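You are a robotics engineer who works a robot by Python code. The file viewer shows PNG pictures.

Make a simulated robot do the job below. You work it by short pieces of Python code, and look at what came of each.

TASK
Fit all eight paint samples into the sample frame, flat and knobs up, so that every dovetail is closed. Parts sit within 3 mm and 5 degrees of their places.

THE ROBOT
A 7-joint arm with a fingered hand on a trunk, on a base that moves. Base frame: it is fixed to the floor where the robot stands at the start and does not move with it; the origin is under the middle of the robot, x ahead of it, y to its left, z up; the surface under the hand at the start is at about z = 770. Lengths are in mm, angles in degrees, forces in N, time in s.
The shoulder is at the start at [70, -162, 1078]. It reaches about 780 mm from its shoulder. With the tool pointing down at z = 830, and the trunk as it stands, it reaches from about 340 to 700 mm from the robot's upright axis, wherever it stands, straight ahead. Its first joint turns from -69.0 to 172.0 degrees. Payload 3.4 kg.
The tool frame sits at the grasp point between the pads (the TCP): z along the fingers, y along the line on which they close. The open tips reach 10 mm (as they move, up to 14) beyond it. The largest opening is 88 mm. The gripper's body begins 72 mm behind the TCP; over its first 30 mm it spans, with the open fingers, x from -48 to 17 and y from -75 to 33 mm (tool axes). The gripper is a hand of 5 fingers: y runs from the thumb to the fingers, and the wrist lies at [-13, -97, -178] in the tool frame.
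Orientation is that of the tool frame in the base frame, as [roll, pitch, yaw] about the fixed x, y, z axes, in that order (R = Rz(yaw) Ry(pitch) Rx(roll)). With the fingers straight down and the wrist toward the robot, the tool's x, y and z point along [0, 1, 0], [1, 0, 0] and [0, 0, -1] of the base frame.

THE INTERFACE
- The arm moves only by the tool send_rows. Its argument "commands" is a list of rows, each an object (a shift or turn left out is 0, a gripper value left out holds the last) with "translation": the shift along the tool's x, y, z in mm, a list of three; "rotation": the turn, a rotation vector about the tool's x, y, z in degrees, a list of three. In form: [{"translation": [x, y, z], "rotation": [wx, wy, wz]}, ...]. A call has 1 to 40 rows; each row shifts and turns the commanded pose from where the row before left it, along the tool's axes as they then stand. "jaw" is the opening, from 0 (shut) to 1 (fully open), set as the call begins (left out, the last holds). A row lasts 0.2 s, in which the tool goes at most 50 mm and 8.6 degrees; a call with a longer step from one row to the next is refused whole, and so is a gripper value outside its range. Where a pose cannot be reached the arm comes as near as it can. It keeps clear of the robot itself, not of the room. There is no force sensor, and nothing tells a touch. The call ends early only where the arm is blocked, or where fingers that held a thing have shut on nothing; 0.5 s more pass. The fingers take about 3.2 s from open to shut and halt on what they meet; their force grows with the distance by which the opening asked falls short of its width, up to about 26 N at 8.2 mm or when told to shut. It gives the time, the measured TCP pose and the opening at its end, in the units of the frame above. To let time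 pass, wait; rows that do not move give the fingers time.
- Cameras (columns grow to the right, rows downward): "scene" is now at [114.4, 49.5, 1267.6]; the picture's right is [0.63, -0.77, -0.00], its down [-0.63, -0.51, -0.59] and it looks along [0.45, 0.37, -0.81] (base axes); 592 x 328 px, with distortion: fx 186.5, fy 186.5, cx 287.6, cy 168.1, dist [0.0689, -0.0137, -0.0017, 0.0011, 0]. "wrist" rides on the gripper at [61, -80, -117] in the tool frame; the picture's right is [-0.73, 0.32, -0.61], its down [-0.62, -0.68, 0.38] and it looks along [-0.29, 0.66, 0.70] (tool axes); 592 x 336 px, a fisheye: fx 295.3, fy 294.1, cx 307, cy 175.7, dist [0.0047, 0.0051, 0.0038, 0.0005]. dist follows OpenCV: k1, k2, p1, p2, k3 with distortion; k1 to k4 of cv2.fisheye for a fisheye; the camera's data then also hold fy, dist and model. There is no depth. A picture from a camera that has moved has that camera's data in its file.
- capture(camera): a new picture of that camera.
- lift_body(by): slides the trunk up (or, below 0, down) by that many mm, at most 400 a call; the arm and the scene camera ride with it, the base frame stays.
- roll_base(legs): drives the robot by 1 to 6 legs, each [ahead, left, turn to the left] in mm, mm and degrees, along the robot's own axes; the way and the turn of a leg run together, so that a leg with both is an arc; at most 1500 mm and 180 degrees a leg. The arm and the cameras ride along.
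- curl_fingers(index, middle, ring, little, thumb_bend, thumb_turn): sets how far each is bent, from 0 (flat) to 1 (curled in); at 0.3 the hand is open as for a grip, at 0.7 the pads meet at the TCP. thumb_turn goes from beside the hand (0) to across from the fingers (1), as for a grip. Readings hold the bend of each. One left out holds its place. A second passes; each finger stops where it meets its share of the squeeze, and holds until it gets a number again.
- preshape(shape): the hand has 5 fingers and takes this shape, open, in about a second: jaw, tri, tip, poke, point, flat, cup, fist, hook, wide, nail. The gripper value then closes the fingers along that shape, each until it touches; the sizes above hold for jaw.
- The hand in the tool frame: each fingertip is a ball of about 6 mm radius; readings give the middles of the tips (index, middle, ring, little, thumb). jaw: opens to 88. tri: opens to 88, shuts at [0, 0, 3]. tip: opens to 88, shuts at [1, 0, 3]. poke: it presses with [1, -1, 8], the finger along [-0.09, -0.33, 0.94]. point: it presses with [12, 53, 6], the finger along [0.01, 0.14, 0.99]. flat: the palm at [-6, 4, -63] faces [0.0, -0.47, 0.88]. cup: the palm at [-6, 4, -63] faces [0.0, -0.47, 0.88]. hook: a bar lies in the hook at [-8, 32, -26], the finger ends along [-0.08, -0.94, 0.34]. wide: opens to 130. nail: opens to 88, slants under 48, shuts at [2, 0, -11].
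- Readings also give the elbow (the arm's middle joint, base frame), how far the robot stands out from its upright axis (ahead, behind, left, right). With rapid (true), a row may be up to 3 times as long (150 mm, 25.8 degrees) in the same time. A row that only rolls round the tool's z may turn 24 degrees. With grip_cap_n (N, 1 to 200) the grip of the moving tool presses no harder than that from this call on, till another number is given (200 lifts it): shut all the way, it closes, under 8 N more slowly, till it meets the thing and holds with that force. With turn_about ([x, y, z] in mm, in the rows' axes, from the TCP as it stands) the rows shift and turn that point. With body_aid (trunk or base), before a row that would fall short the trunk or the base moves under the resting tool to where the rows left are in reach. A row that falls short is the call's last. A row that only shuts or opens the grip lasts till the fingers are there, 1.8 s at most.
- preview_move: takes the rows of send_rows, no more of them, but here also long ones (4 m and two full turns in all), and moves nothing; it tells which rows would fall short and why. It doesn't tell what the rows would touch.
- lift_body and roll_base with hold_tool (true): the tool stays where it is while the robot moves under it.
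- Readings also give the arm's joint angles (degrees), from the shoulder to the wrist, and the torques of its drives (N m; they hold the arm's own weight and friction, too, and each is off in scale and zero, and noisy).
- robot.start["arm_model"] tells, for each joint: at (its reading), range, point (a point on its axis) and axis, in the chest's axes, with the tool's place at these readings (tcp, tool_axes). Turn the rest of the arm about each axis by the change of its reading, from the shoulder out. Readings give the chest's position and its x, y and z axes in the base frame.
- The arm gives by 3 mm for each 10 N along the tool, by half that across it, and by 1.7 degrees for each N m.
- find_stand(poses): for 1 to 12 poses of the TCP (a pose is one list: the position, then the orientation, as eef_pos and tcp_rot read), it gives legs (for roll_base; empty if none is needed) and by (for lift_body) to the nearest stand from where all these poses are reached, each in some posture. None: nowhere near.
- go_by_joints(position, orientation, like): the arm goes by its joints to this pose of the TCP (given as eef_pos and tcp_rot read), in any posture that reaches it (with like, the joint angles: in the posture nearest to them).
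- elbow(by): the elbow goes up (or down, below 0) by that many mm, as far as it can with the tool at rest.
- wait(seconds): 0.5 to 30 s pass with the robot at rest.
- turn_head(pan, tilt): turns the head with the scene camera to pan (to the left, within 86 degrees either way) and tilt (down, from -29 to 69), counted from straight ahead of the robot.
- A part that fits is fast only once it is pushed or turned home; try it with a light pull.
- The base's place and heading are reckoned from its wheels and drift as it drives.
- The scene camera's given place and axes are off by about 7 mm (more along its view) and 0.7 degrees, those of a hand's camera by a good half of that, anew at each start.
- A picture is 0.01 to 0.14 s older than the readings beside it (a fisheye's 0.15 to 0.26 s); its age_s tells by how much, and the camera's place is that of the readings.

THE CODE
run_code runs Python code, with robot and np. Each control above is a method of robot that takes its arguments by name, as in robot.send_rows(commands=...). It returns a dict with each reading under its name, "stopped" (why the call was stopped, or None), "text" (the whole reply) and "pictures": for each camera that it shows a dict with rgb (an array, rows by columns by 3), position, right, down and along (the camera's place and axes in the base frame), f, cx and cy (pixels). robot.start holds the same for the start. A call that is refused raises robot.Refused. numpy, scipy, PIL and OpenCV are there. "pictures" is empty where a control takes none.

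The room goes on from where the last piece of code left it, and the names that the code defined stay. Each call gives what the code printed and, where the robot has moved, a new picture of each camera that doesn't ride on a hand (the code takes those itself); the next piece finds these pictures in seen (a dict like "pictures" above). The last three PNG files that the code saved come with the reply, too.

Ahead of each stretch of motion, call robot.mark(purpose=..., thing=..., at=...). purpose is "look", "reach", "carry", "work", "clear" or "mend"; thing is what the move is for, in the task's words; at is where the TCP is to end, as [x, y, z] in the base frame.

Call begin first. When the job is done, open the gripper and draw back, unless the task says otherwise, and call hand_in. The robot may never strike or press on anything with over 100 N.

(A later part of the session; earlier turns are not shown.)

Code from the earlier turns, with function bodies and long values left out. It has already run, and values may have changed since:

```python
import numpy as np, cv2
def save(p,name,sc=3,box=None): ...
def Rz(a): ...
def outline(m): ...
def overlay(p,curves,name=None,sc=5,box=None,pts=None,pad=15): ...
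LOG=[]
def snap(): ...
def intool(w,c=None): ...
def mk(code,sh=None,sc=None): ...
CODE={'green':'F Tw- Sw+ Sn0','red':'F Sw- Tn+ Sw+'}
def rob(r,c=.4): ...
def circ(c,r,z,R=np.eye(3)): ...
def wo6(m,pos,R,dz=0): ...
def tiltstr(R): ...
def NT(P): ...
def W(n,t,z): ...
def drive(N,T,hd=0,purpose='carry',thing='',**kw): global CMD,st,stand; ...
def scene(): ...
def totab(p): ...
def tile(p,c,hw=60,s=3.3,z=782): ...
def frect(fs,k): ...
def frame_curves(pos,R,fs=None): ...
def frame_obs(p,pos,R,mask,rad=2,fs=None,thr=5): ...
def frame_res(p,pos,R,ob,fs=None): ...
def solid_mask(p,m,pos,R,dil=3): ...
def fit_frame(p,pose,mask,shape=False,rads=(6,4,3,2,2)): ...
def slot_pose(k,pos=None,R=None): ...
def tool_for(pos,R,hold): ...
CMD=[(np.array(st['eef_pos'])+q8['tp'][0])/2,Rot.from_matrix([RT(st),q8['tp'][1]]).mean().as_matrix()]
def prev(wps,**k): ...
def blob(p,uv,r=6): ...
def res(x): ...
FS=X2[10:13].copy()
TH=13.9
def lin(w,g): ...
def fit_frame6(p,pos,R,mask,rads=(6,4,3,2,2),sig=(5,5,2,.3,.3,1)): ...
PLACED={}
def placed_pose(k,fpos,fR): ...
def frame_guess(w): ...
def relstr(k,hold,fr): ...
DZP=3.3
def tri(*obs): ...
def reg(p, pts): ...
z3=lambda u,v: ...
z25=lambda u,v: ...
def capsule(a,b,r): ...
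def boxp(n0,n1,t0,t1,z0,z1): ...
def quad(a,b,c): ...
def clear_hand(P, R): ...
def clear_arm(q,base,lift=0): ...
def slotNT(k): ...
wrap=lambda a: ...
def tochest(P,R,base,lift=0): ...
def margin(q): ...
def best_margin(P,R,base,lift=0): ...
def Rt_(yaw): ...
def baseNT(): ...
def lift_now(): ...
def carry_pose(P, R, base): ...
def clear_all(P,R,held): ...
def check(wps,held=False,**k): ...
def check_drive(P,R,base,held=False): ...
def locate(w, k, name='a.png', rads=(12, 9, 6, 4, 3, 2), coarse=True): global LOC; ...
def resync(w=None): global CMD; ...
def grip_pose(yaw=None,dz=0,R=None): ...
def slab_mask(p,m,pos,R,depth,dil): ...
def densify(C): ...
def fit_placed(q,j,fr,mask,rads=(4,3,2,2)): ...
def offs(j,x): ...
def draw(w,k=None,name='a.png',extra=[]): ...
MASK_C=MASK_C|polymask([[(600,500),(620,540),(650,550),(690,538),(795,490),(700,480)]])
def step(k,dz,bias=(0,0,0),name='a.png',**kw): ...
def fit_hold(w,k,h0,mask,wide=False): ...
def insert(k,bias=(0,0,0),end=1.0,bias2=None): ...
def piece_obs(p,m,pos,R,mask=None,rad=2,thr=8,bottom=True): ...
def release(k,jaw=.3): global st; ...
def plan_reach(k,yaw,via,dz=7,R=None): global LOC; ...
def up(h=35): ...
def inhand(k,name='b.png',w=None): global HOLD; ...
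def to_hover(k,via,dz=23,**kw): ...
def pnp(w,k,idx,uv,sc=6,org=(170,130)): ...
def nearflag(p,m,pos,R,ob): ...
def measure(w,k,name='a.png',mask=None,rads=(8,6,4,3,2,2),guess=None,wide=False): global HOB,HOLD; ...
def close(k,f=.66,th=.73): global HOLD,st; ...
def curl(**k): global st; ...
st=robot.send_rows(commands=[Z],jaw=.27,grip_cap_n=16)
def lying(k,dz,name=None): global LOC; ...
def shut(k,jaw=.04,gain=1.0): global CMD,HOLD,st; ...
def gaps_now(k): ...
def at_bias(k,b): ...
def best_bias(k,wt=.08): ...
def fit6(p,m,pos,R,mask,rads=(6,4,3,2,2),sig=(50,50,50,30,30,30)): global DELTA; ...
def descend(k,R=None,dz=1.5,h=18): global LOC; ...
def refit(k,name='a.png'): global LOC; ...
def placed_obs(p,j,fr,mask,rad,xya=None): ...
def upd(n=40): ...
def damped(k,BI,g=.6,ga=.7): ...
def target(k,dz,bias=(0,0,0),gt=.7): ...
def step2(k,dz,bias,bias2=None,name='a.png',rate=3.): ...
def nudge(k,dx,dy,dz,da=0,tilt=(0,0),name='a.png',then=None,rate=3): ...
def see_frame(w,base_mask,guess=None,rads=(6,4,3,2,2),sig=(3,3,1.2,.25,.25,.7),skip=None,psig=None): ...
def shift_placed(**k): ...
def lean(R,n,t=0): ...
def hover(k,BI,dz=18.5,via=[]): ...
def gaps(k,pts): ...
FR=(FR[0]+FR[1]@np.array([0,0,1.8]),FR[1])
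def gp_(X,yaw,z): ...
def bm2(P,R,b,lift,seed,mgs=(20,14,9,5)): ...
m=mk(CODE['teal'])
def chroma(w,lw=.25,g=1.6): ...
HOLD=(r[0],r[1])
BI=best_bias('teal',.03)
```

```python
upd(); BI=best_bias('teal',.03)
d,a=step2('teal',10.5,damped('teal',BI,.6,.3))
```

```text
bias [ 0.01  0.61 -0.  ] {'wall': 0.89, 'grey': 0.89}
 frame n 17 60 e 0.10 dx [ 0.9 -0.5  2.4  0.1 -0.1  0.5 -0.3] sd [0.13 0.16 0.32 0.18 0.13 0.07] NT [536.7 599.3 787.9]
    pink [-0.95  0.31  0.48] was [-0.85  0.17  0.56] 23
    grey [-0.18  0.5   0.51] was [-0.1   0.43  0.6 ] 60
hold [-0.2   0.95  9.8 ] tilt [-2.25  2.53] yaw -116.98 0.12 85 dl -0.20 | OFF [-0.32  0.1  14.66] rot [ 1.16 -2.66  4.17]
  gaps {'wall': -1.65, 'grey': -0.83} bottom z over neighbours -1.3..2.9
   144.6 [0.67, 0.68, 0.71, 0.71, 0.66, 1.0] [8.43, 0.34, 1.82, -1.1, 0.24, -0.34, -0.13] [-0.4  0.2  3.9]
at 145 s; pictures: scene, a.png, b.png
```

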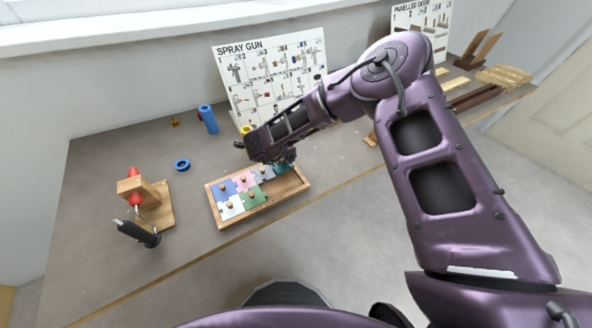

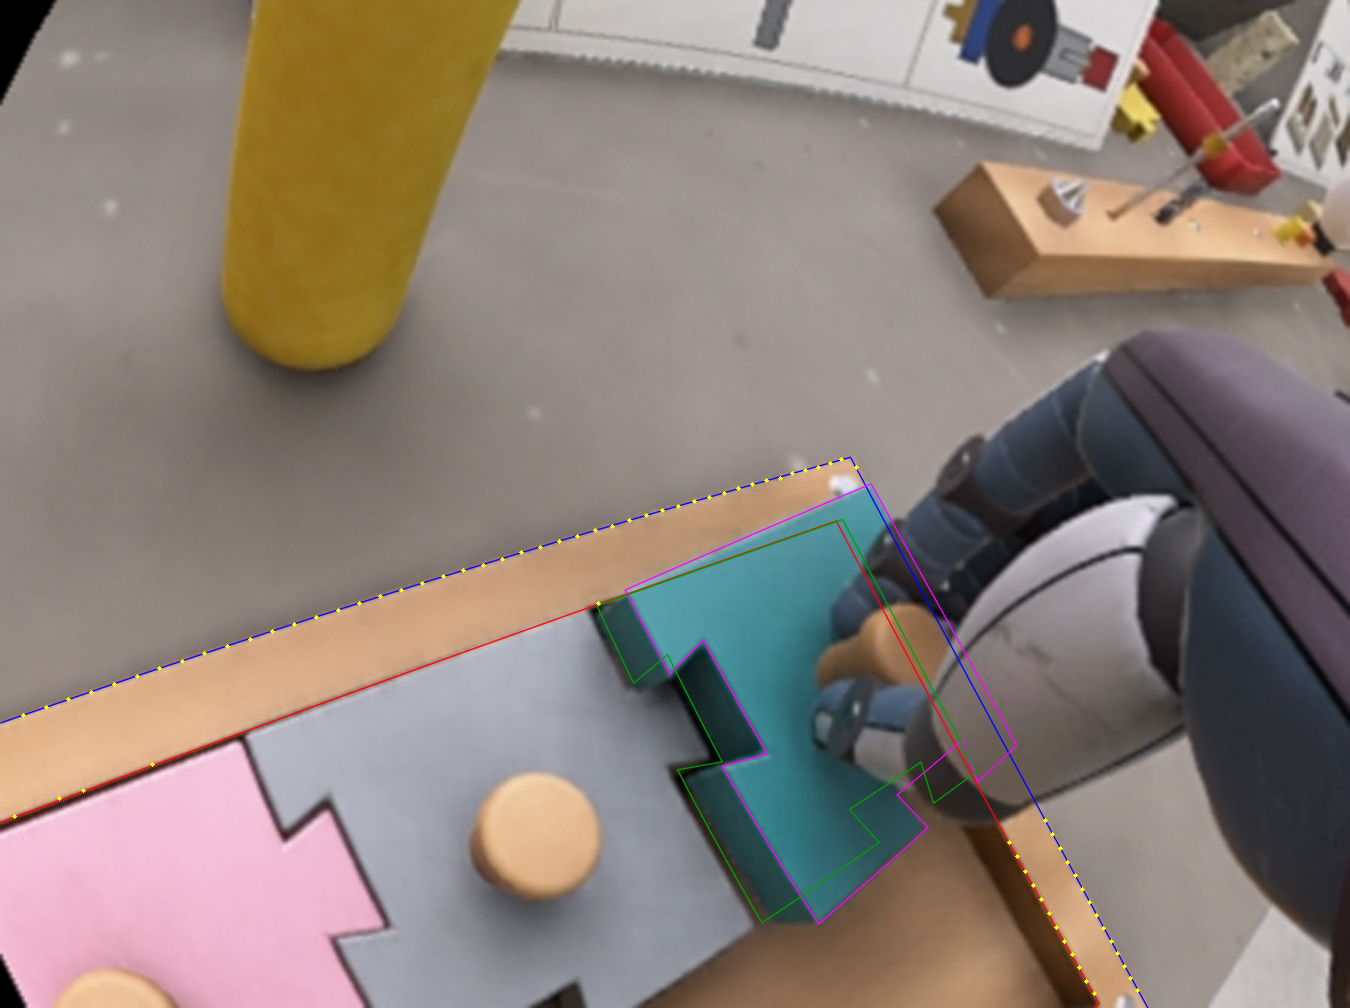

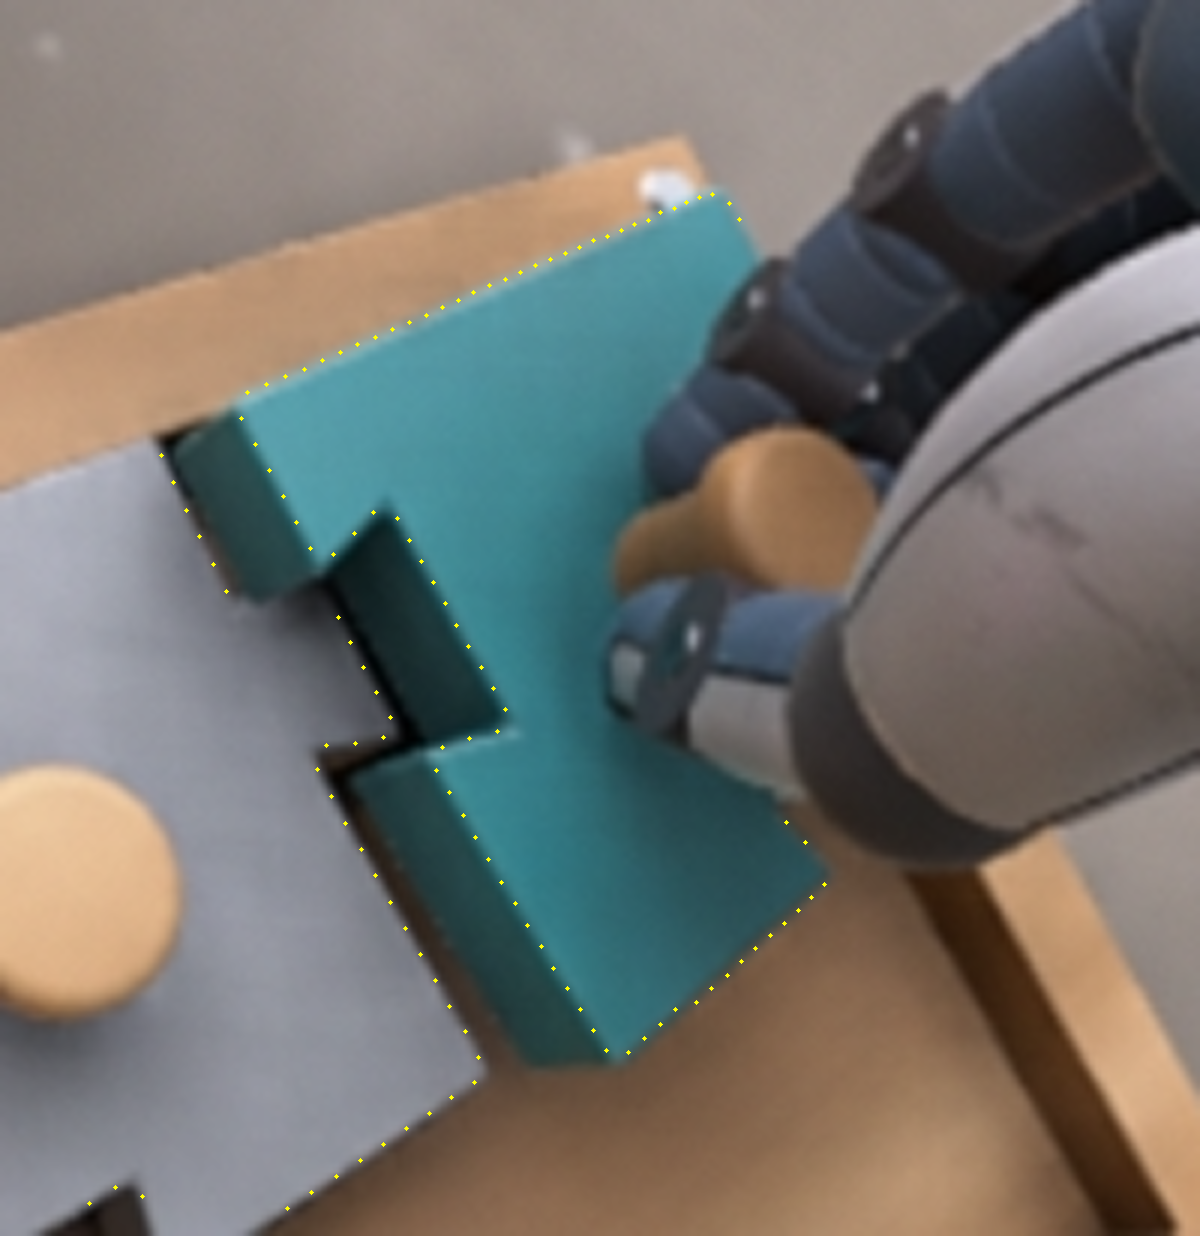

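```python
robot.mark(purpose='mend',thing='teal paint sample',at=(CMD[0]-[0,0,10]).round(1).tolist())
d,a=nudge('teal',.25,.35,3.8,-3.2,then=(0,0,-1.3))
```

```text
frame n 20 60 e 0.10 dx [ 0.9  0.2 -1.  -0.1 -0.1  0.2 -0.3] sd [0.12 0.16 0.3  0.18 0.13 0.06] NT [538.6 599.7 787.8]
    pink [-1.    0.28  0.49] was [-0.85  0.17  0.56] 22
    grey [-0.03  0.51  0.58] was [-0.1   0.43  0.6 ] 76
hold [-0.5   0.89 10.17] tilt [-2.88  1.81] yaw -113.95 0.1 85 dl -0.20 | OFF [-0.23  0.25 14.71] rot [ 0.72 -3.64  4.25]
  gaps {'wall': -1.98, 'grey': -0.58} bottom z over neighbours -1.5..3.2
   145.4 [0.68, 0.68, 0.71, 0.71, 0.66, 1.0] [10.89, 0.49, 3.1, -1.63, -0.26, 0.03, -0.01] [ 0.6 -0.1  1.4]
at 145 s; pictures: scene, a.png, b.png
```

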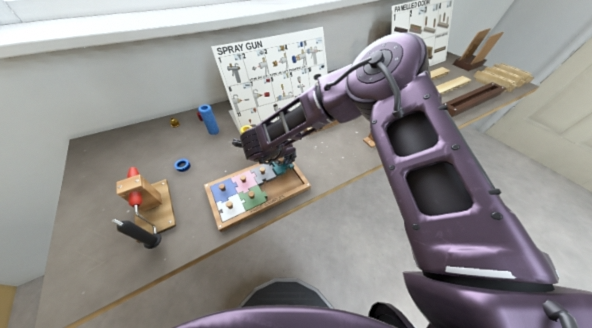

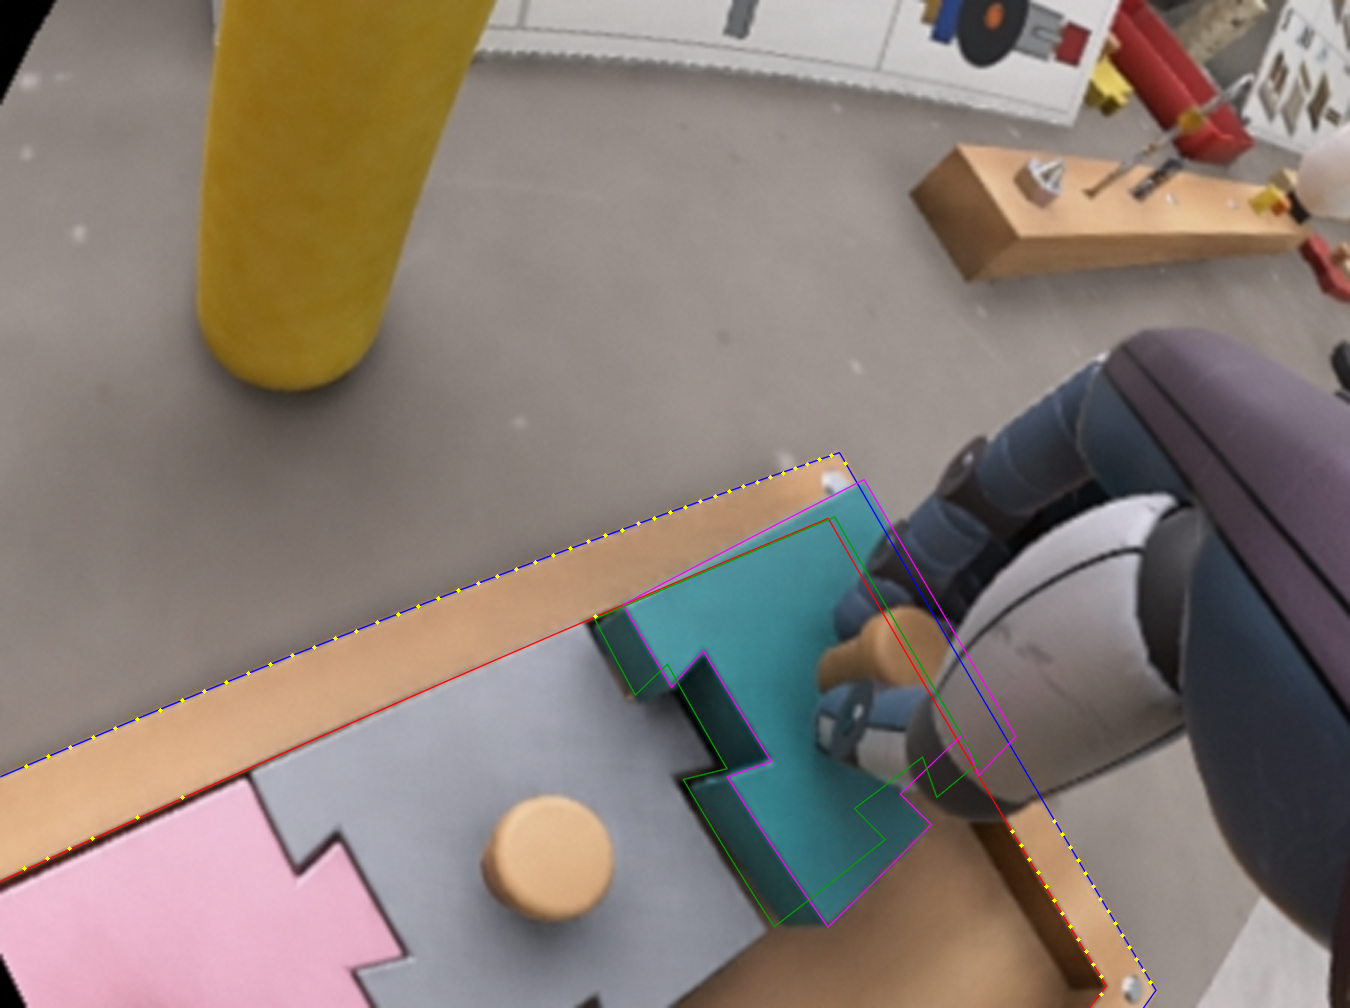

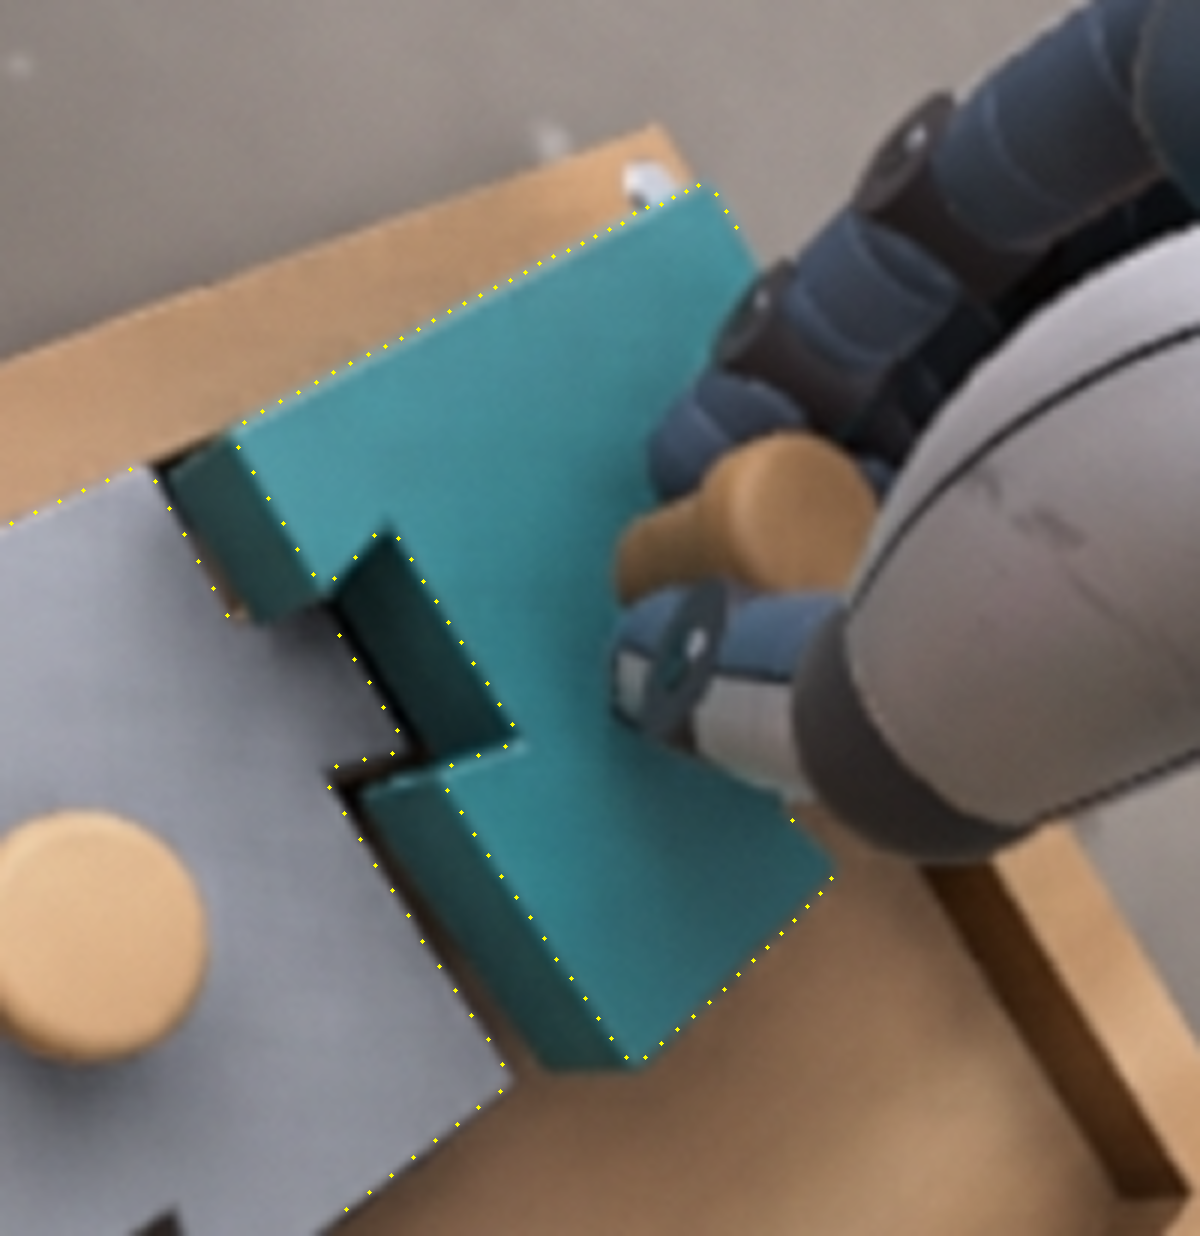

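```python
print(DZP,TH,FS,m['h'])
w=snap(); q=intool(w)
BOTTOM=True; DPRI=(0,.35)
for nm,ww in (('lin',lin(w,1.8)),('chroma',chroma(lin(w,1.3),.2,2))):
    r=fit6(intool(ww),m,*HOLD,MASK_C,(3,2,2),sig=(5,5,3,3,3,3)); print(nm,r[0].round(2),tiltstr(r[1]),r[2],DELTA,relstr('teal',r[:2],FR))
BOTTOM=False; DPRI=(-.2,.1)
pts=(wo6(m,*HOLD,-TH)-FR[0])@FR[1]; print(np.c_[pts[:,:2],pts[:,2]-DZP].round(1))
x,y,a_=PLACED['grey']; G=outline(mk(CODE['grey']))@Rz(a_)[:2,:2].T+[x,y]; print(G.round(1))
G3=np.c_[G,np.full(len(G),DZP)]@FR[1].T+FR[0]
overlay(q,[wo6(m,*HOLD,-TH),wo6(m,*HOLD),G3],'a.png',10,(180,150,320,320))
w2=dict(w); w2['rgb']=(255*(w['rgb']/255.)**.6).astype(np.uint8); save(w2,'b.png',12,(185,190,285,315))
```

```text
3.3 13.9 [ 65.79551398 131.60228975  13.90124029] 32.09518662047728
lin [-0.48  0.9  10.17] tilt [-2.94  1.9 ] yaw -113.91 0.09437656959168104 -0.15532226258134657 (array([-0.21758036,  0.25913711, 14.70528066]), array([ 0.8215514 , -3.65899726,  4.29243357]))
chroma [-0.56  1.07 10.46] tilt [-3.23  1.65] yaw -113.75 0.07785029116682811 0.04660289620278427 (array([-0.19646574,  0.06316177, 14.42936377]), array([ 0.72488587, -4.03704902,  4.44675856]))
[[   3.9 -132.3   -1.5]
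 [  67.8 -127.6    2.6]
 [  63.   -63.6    3.2]
 [  47.5  -64.7    2.2]
 [  50.6  -73.4    2.3]
 [  28.6  -75.1    0.9]
 [  30.4  -66.     1.1]
 [  -0.9  -68.3   -0.9]
 [   1.4  -99.6   -1.2]
 [  10.2  -96.5   -0.6]
 [  11.8 -118.5   -0.8]
 [   2.7 -116.8   -1.4]]
[[ 65.1 -64.1]
 [ 64.5   0.1]
 [ 48.9  -0.1]
 [ 51.4  -9. ]
 [ 29.4  -9.2]
 [ 31.7  -0.3]
 [  0.3  -0.6]
 [  0.5 -20.1]
 [  9.4 -17.7]
 [  9.5 -31.7]
 [  0.6 -29.4]
 [  0.9 -64.8]
 [ 33.9 -64.5]
 [ 31.6 -73.5]
 [ 50.5 -73.3]
 [ 48.  -64.3]]
at 145 s; pictures: a.png, b.png
```

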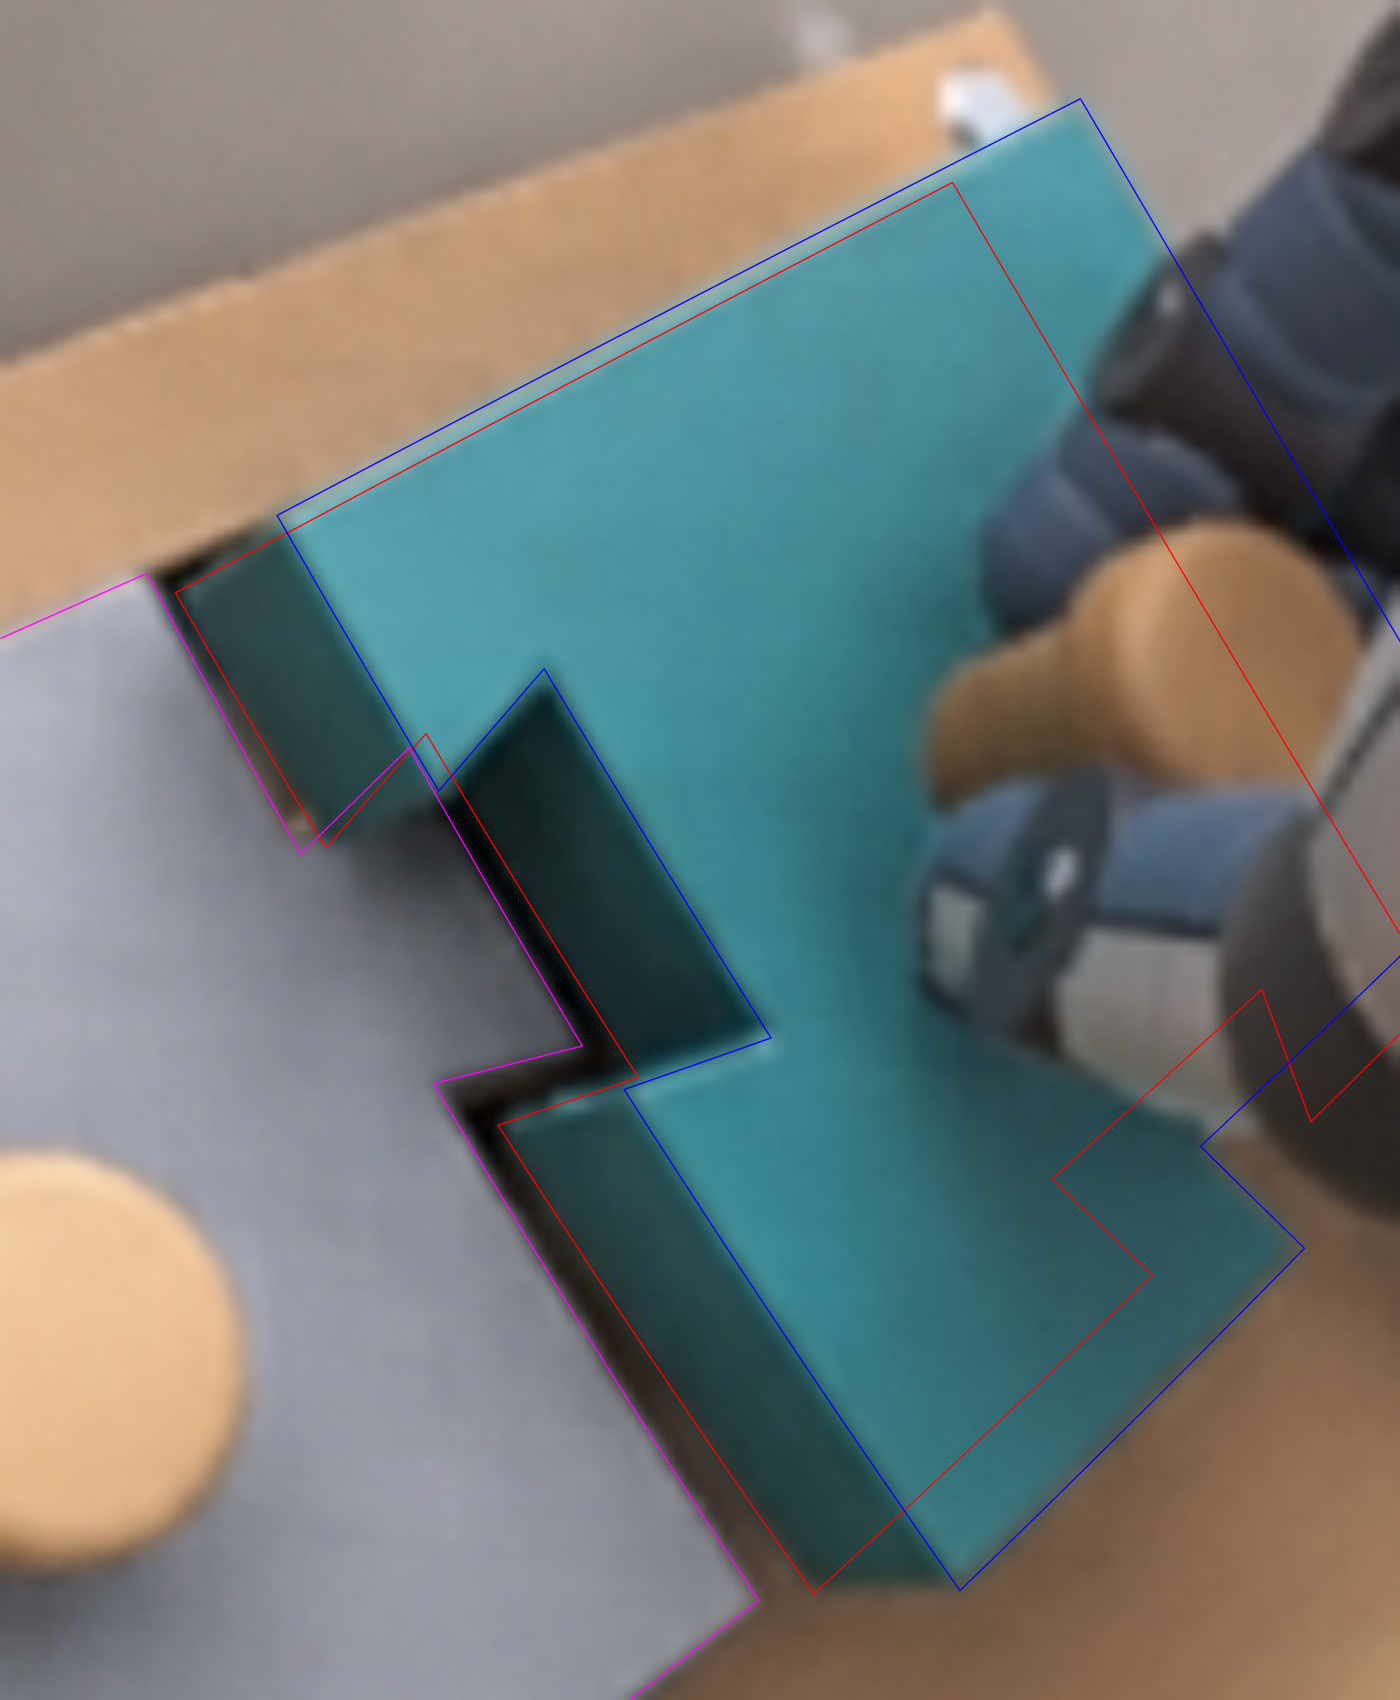

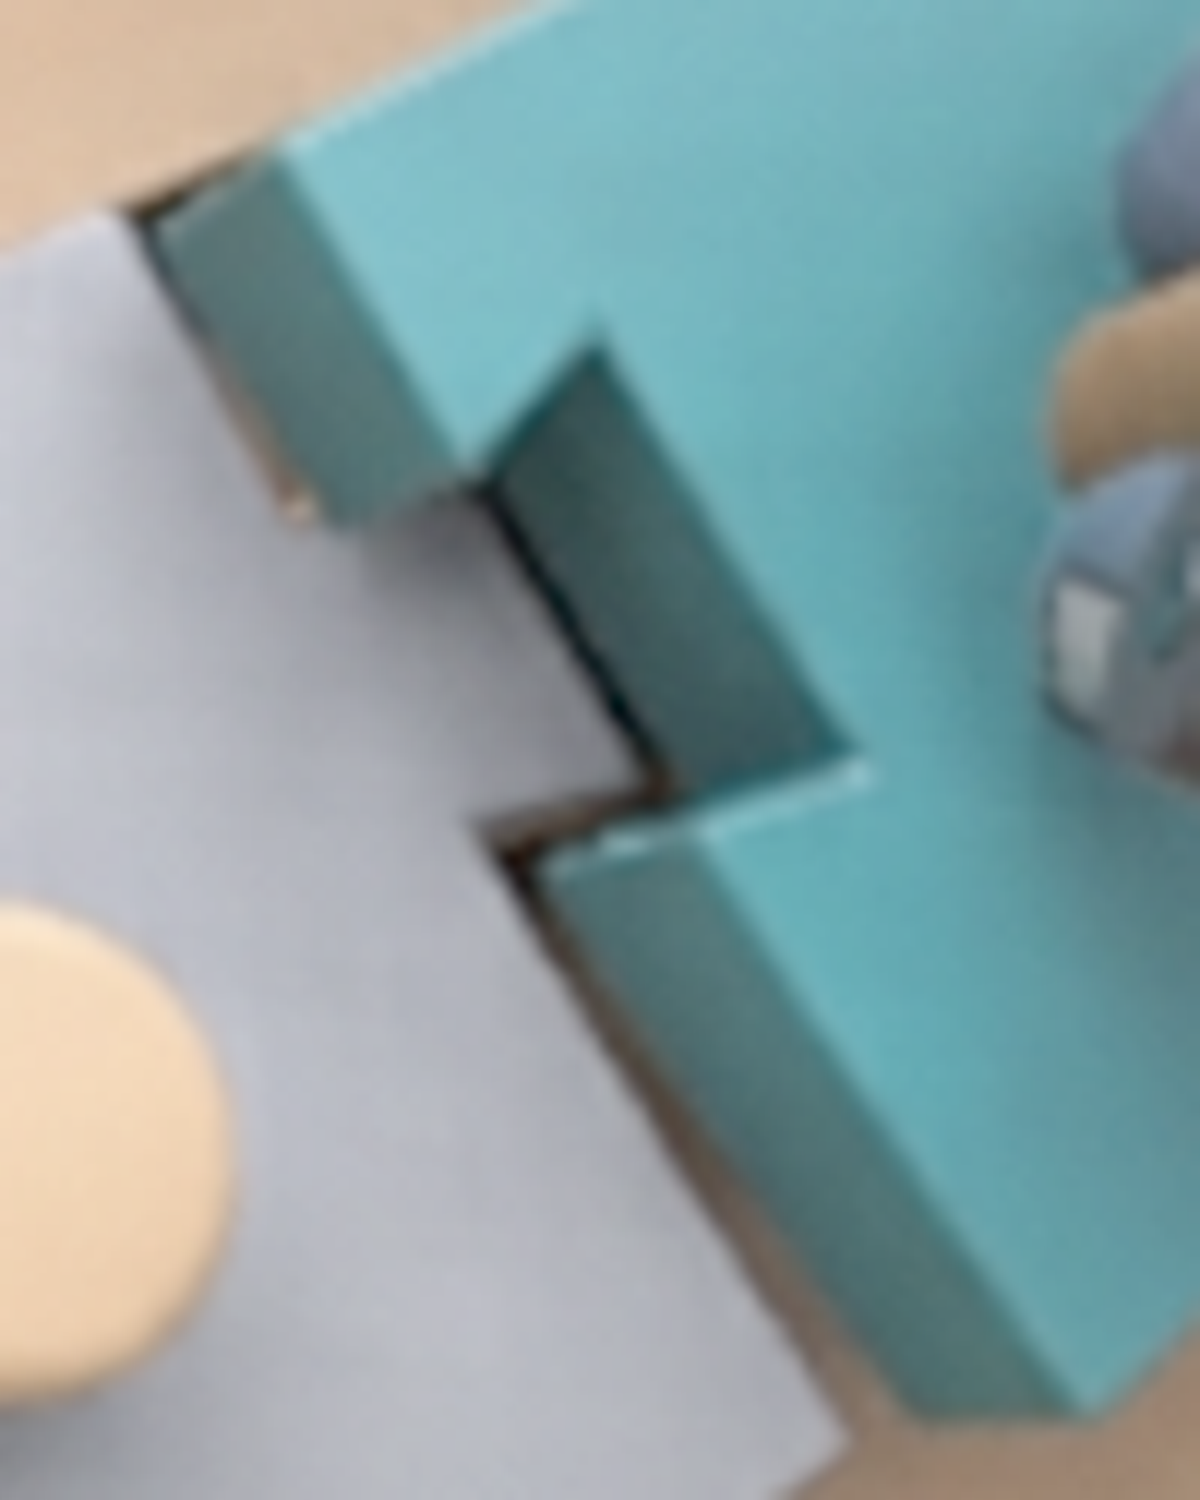

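```python
_fh=fit_hold; RAYC=1.8
CAMT=np.array(intool(w)['position'],float); print(CAMT)
def fit_hold(w,k,h0,mask,wide=False):
    s=1+RAYC/127.
    pos,Rp,e,ob=_fh(w,k,(CAMT+(h0[0]-CAMT)/s,h0[1]),mask,wide); return CAMT+(pos-CAMT)*s,Rp,e,ob
HOLD=(CAMT+(HOLD[0]-CAMT)*(1+RAYC/127),HOLD[1]); print(relstr('teal',HOLD,FR)); gaps_now('teal')
d,a=nudge('teal',.45,1.6,3.2,0)
```

```text
[  55.07541856  -80.29596067 -122.80972075]
(array([-0.32040217, -1.20002149, 12.86962311]), array([ 0.72198888, -3.64144619,  4.2545485 ]))
  gaps {'wall': -2.16, 'grey': -1.03} bottom z over neighbours -3.4..1.4
 frame n 20 62 e 0.11 dx [-0.3  0.1 -1.3 -0.1 -0.1 -0.1 -0.2] sd [0.11 0.16 0.3  0.17 0.13 0.06] NT [537.8 598.8 788. ]
    pink [-1.11  0.23  0.48] was [-0.85  0.17  0.56] 33
    grey [-0.03  0.55  0.54] was [-0.1   0.43  0.6 ] 76
hold [-0.51  2.37 12.34] tilt [-0.16  1.79] yaw -118.40 0.1 86 dl -0.21 | OFF [ 0.84  0.28 13.63] rot [-0.5  -1.13 -0.34]
  gaps {'wall': -0.39, 'grey': 0.11} bottom z over neighbours -1.2..0.6
   146.3 [0.67, 0.69, 0.71, 0.71, 0.66, 1.0] [13.24, 0.71, 3.17, -2.5, -0.4, 0.44, -0.03] [0.2 0.4 0.4]
at 146 s; pictures: scene, a.png, b.png
```

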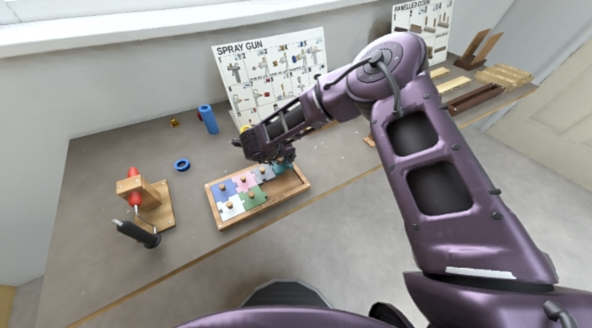

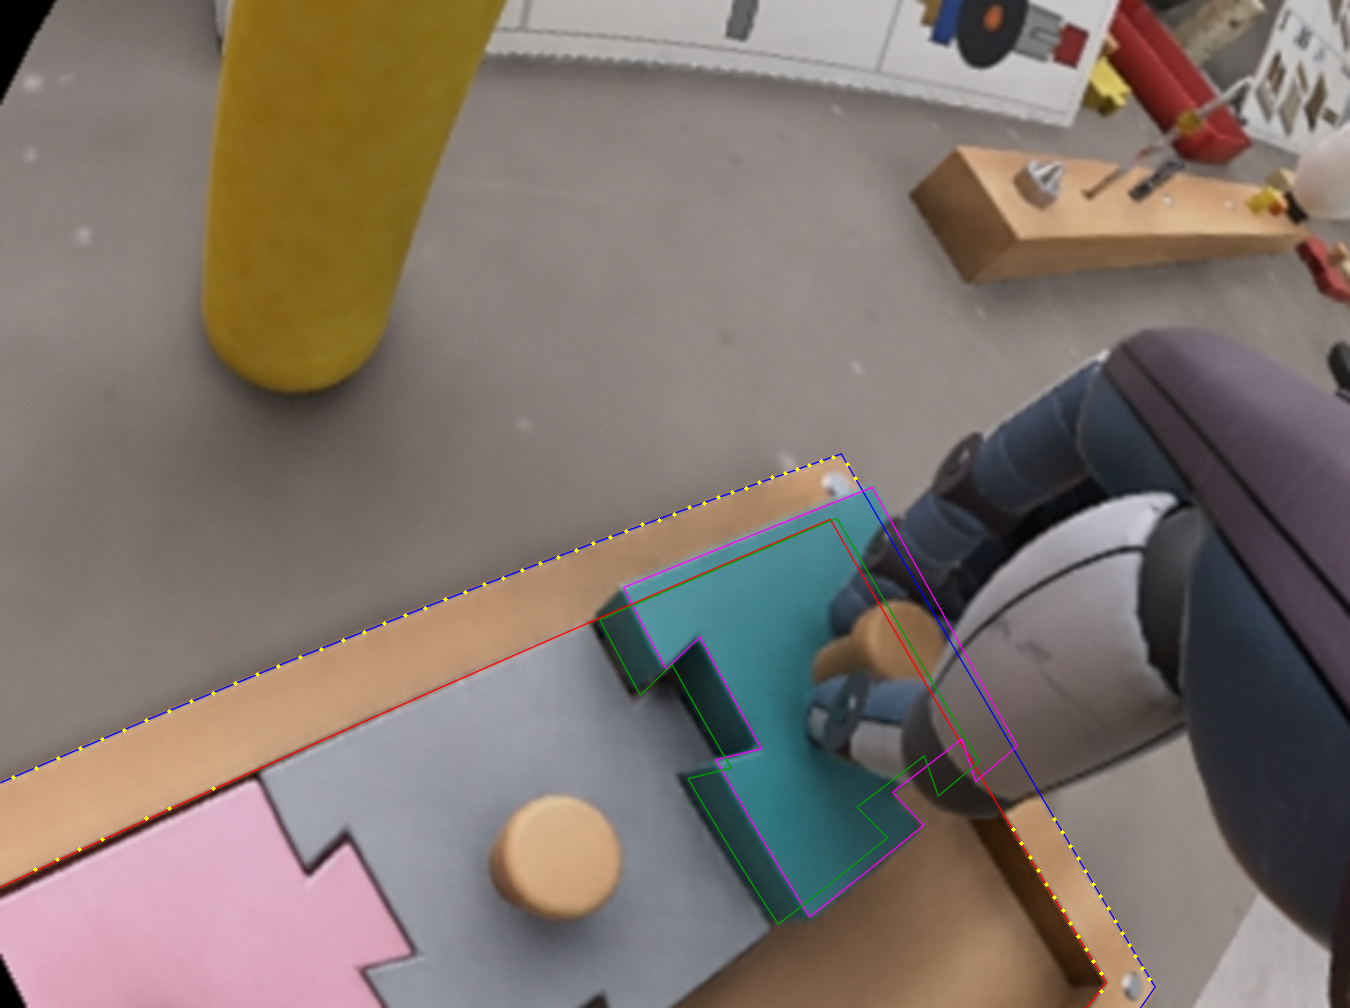

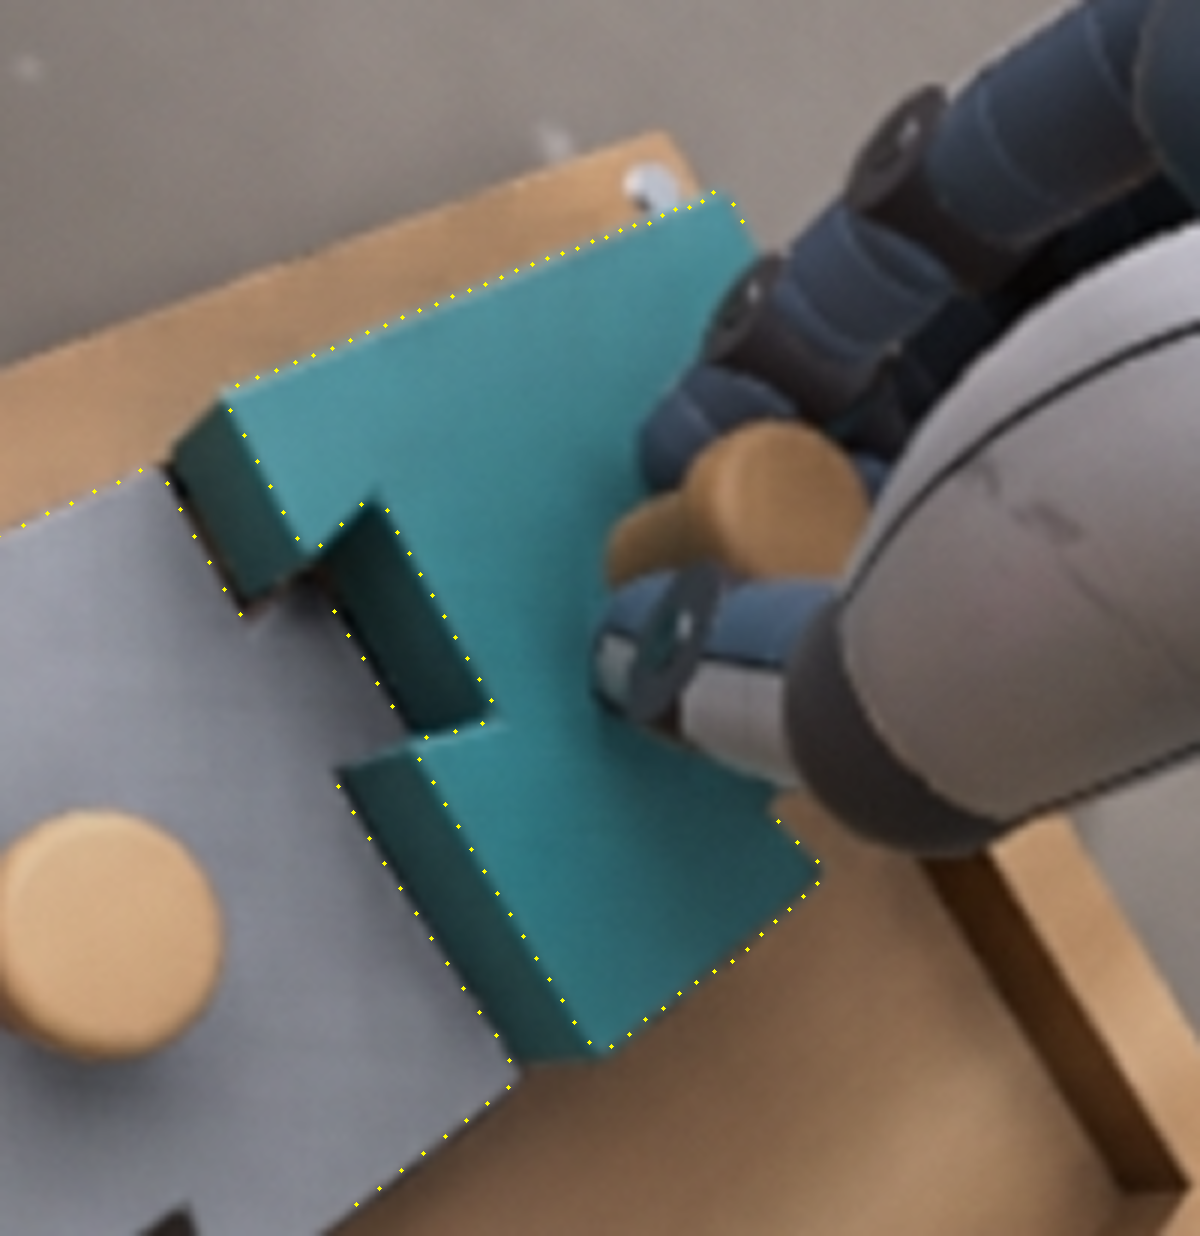

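```python
robot.mark(purpose='carry',thing='teal paint sample',at=(CMD[0]-[0,0,13]).round(1).tolist())
d,a=nudge('teal',-.85,.2,-.1,.3,then=(0,0,-2.2))
```

```text
frame n 21 62 e 0.09 dx [-0.9 -0.1  0.4 -0.  -0.1 -0.2 -0.2] sd [0.11 0.15 0.29 0.17 0.12 0.06] NT [536.9 598.4 789. ]
    pink [-1.02  0.2   0.45] was [-0.85  0.17  0.56] 22
    grey [-0.04  0.57  0.54] was [-0.1   0.43  0.6 ] 79
hold [-0.71  1.95 12.21] tilt [0.02 1.48] yaw -117.75 0.1 86 dl -0.21 | OFF [-0.18  0.91 12.5 ] rot [-0.96 -1.14  0.31]
  gaps {'wall': 0.64, 'grey': 0.9} bottom z over neighbours -2.6..-0.2
   147.2 [0.67, 0.69, 0.71, 0.71, 0.66, 1.0] [12.57, 1.28, 3.36, -2.19, -0.36, 0.31, -0.07] [-0.8 -0.3 -0.5]
at 147 s; pictures: scene, a.png, b.png
```

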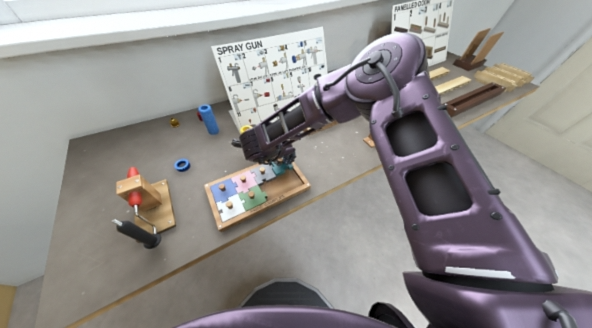

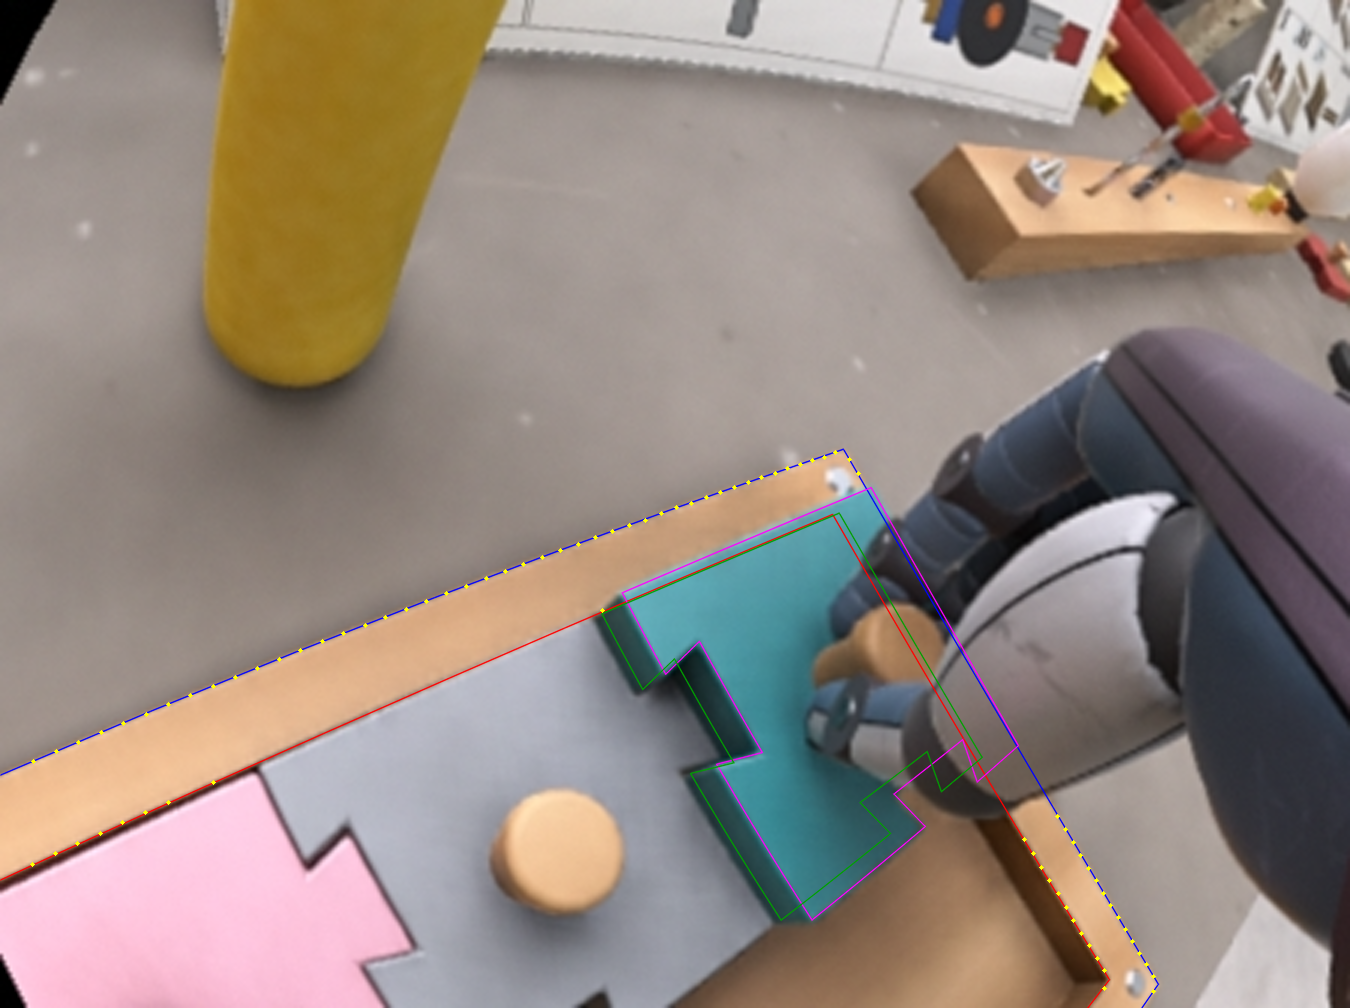

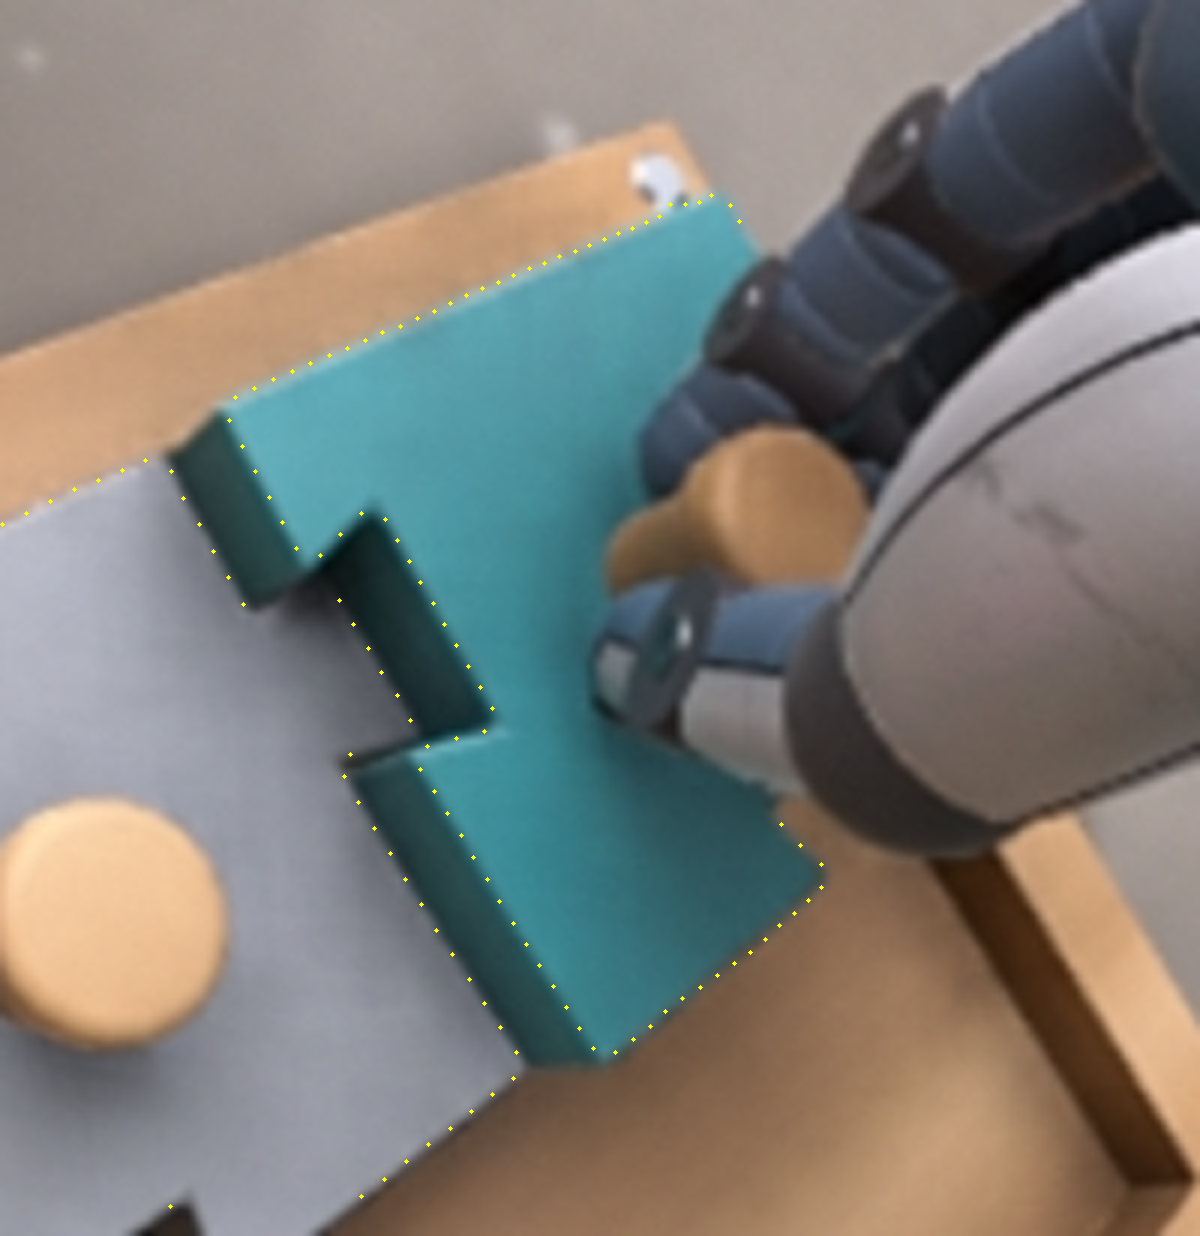

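```python
d,a=nudge('teal',-.15,0,-1.5,0,tilt=(.3,.4),then=(0,0,-3.5))
```

```text
frame n 17 62 e 0.10 dx [ 0.5 -1.1  1.5 -0.  -0.2 -0.  -0.2] sd [0.12 0.15 0.3  0.18 0.12 0.06] NT [537.  600.5 787.6]
    pink [-1.02  0.17  0.44] was [-0.85  0.17  0.56] 21
    grey [0.   0.73 0.51] was [-0.1   0.43  0.6 ] 77
hold [-0.45  2.11 12.48] tilt [-1.69  1.38] yaw -118.65 0.13 87 dl -0.20 | OFF [0.16 0.17 9.04] rot [ 0.13 -2.37 -0.57]
  gaps {'wall': -0.12, 'grey': 0.36} bottom z over neighbours -6.2..-3.4
   148.1 [0.68, 0.69, 0.71, 0.71, 0.66, 1.0] [12.25, 0.57, 3.79, -2.49, -0.56, 0.12, -0.01] [0.4 0.7 1.4]
at 148 s; pictures: scene, a.png, b.png
```

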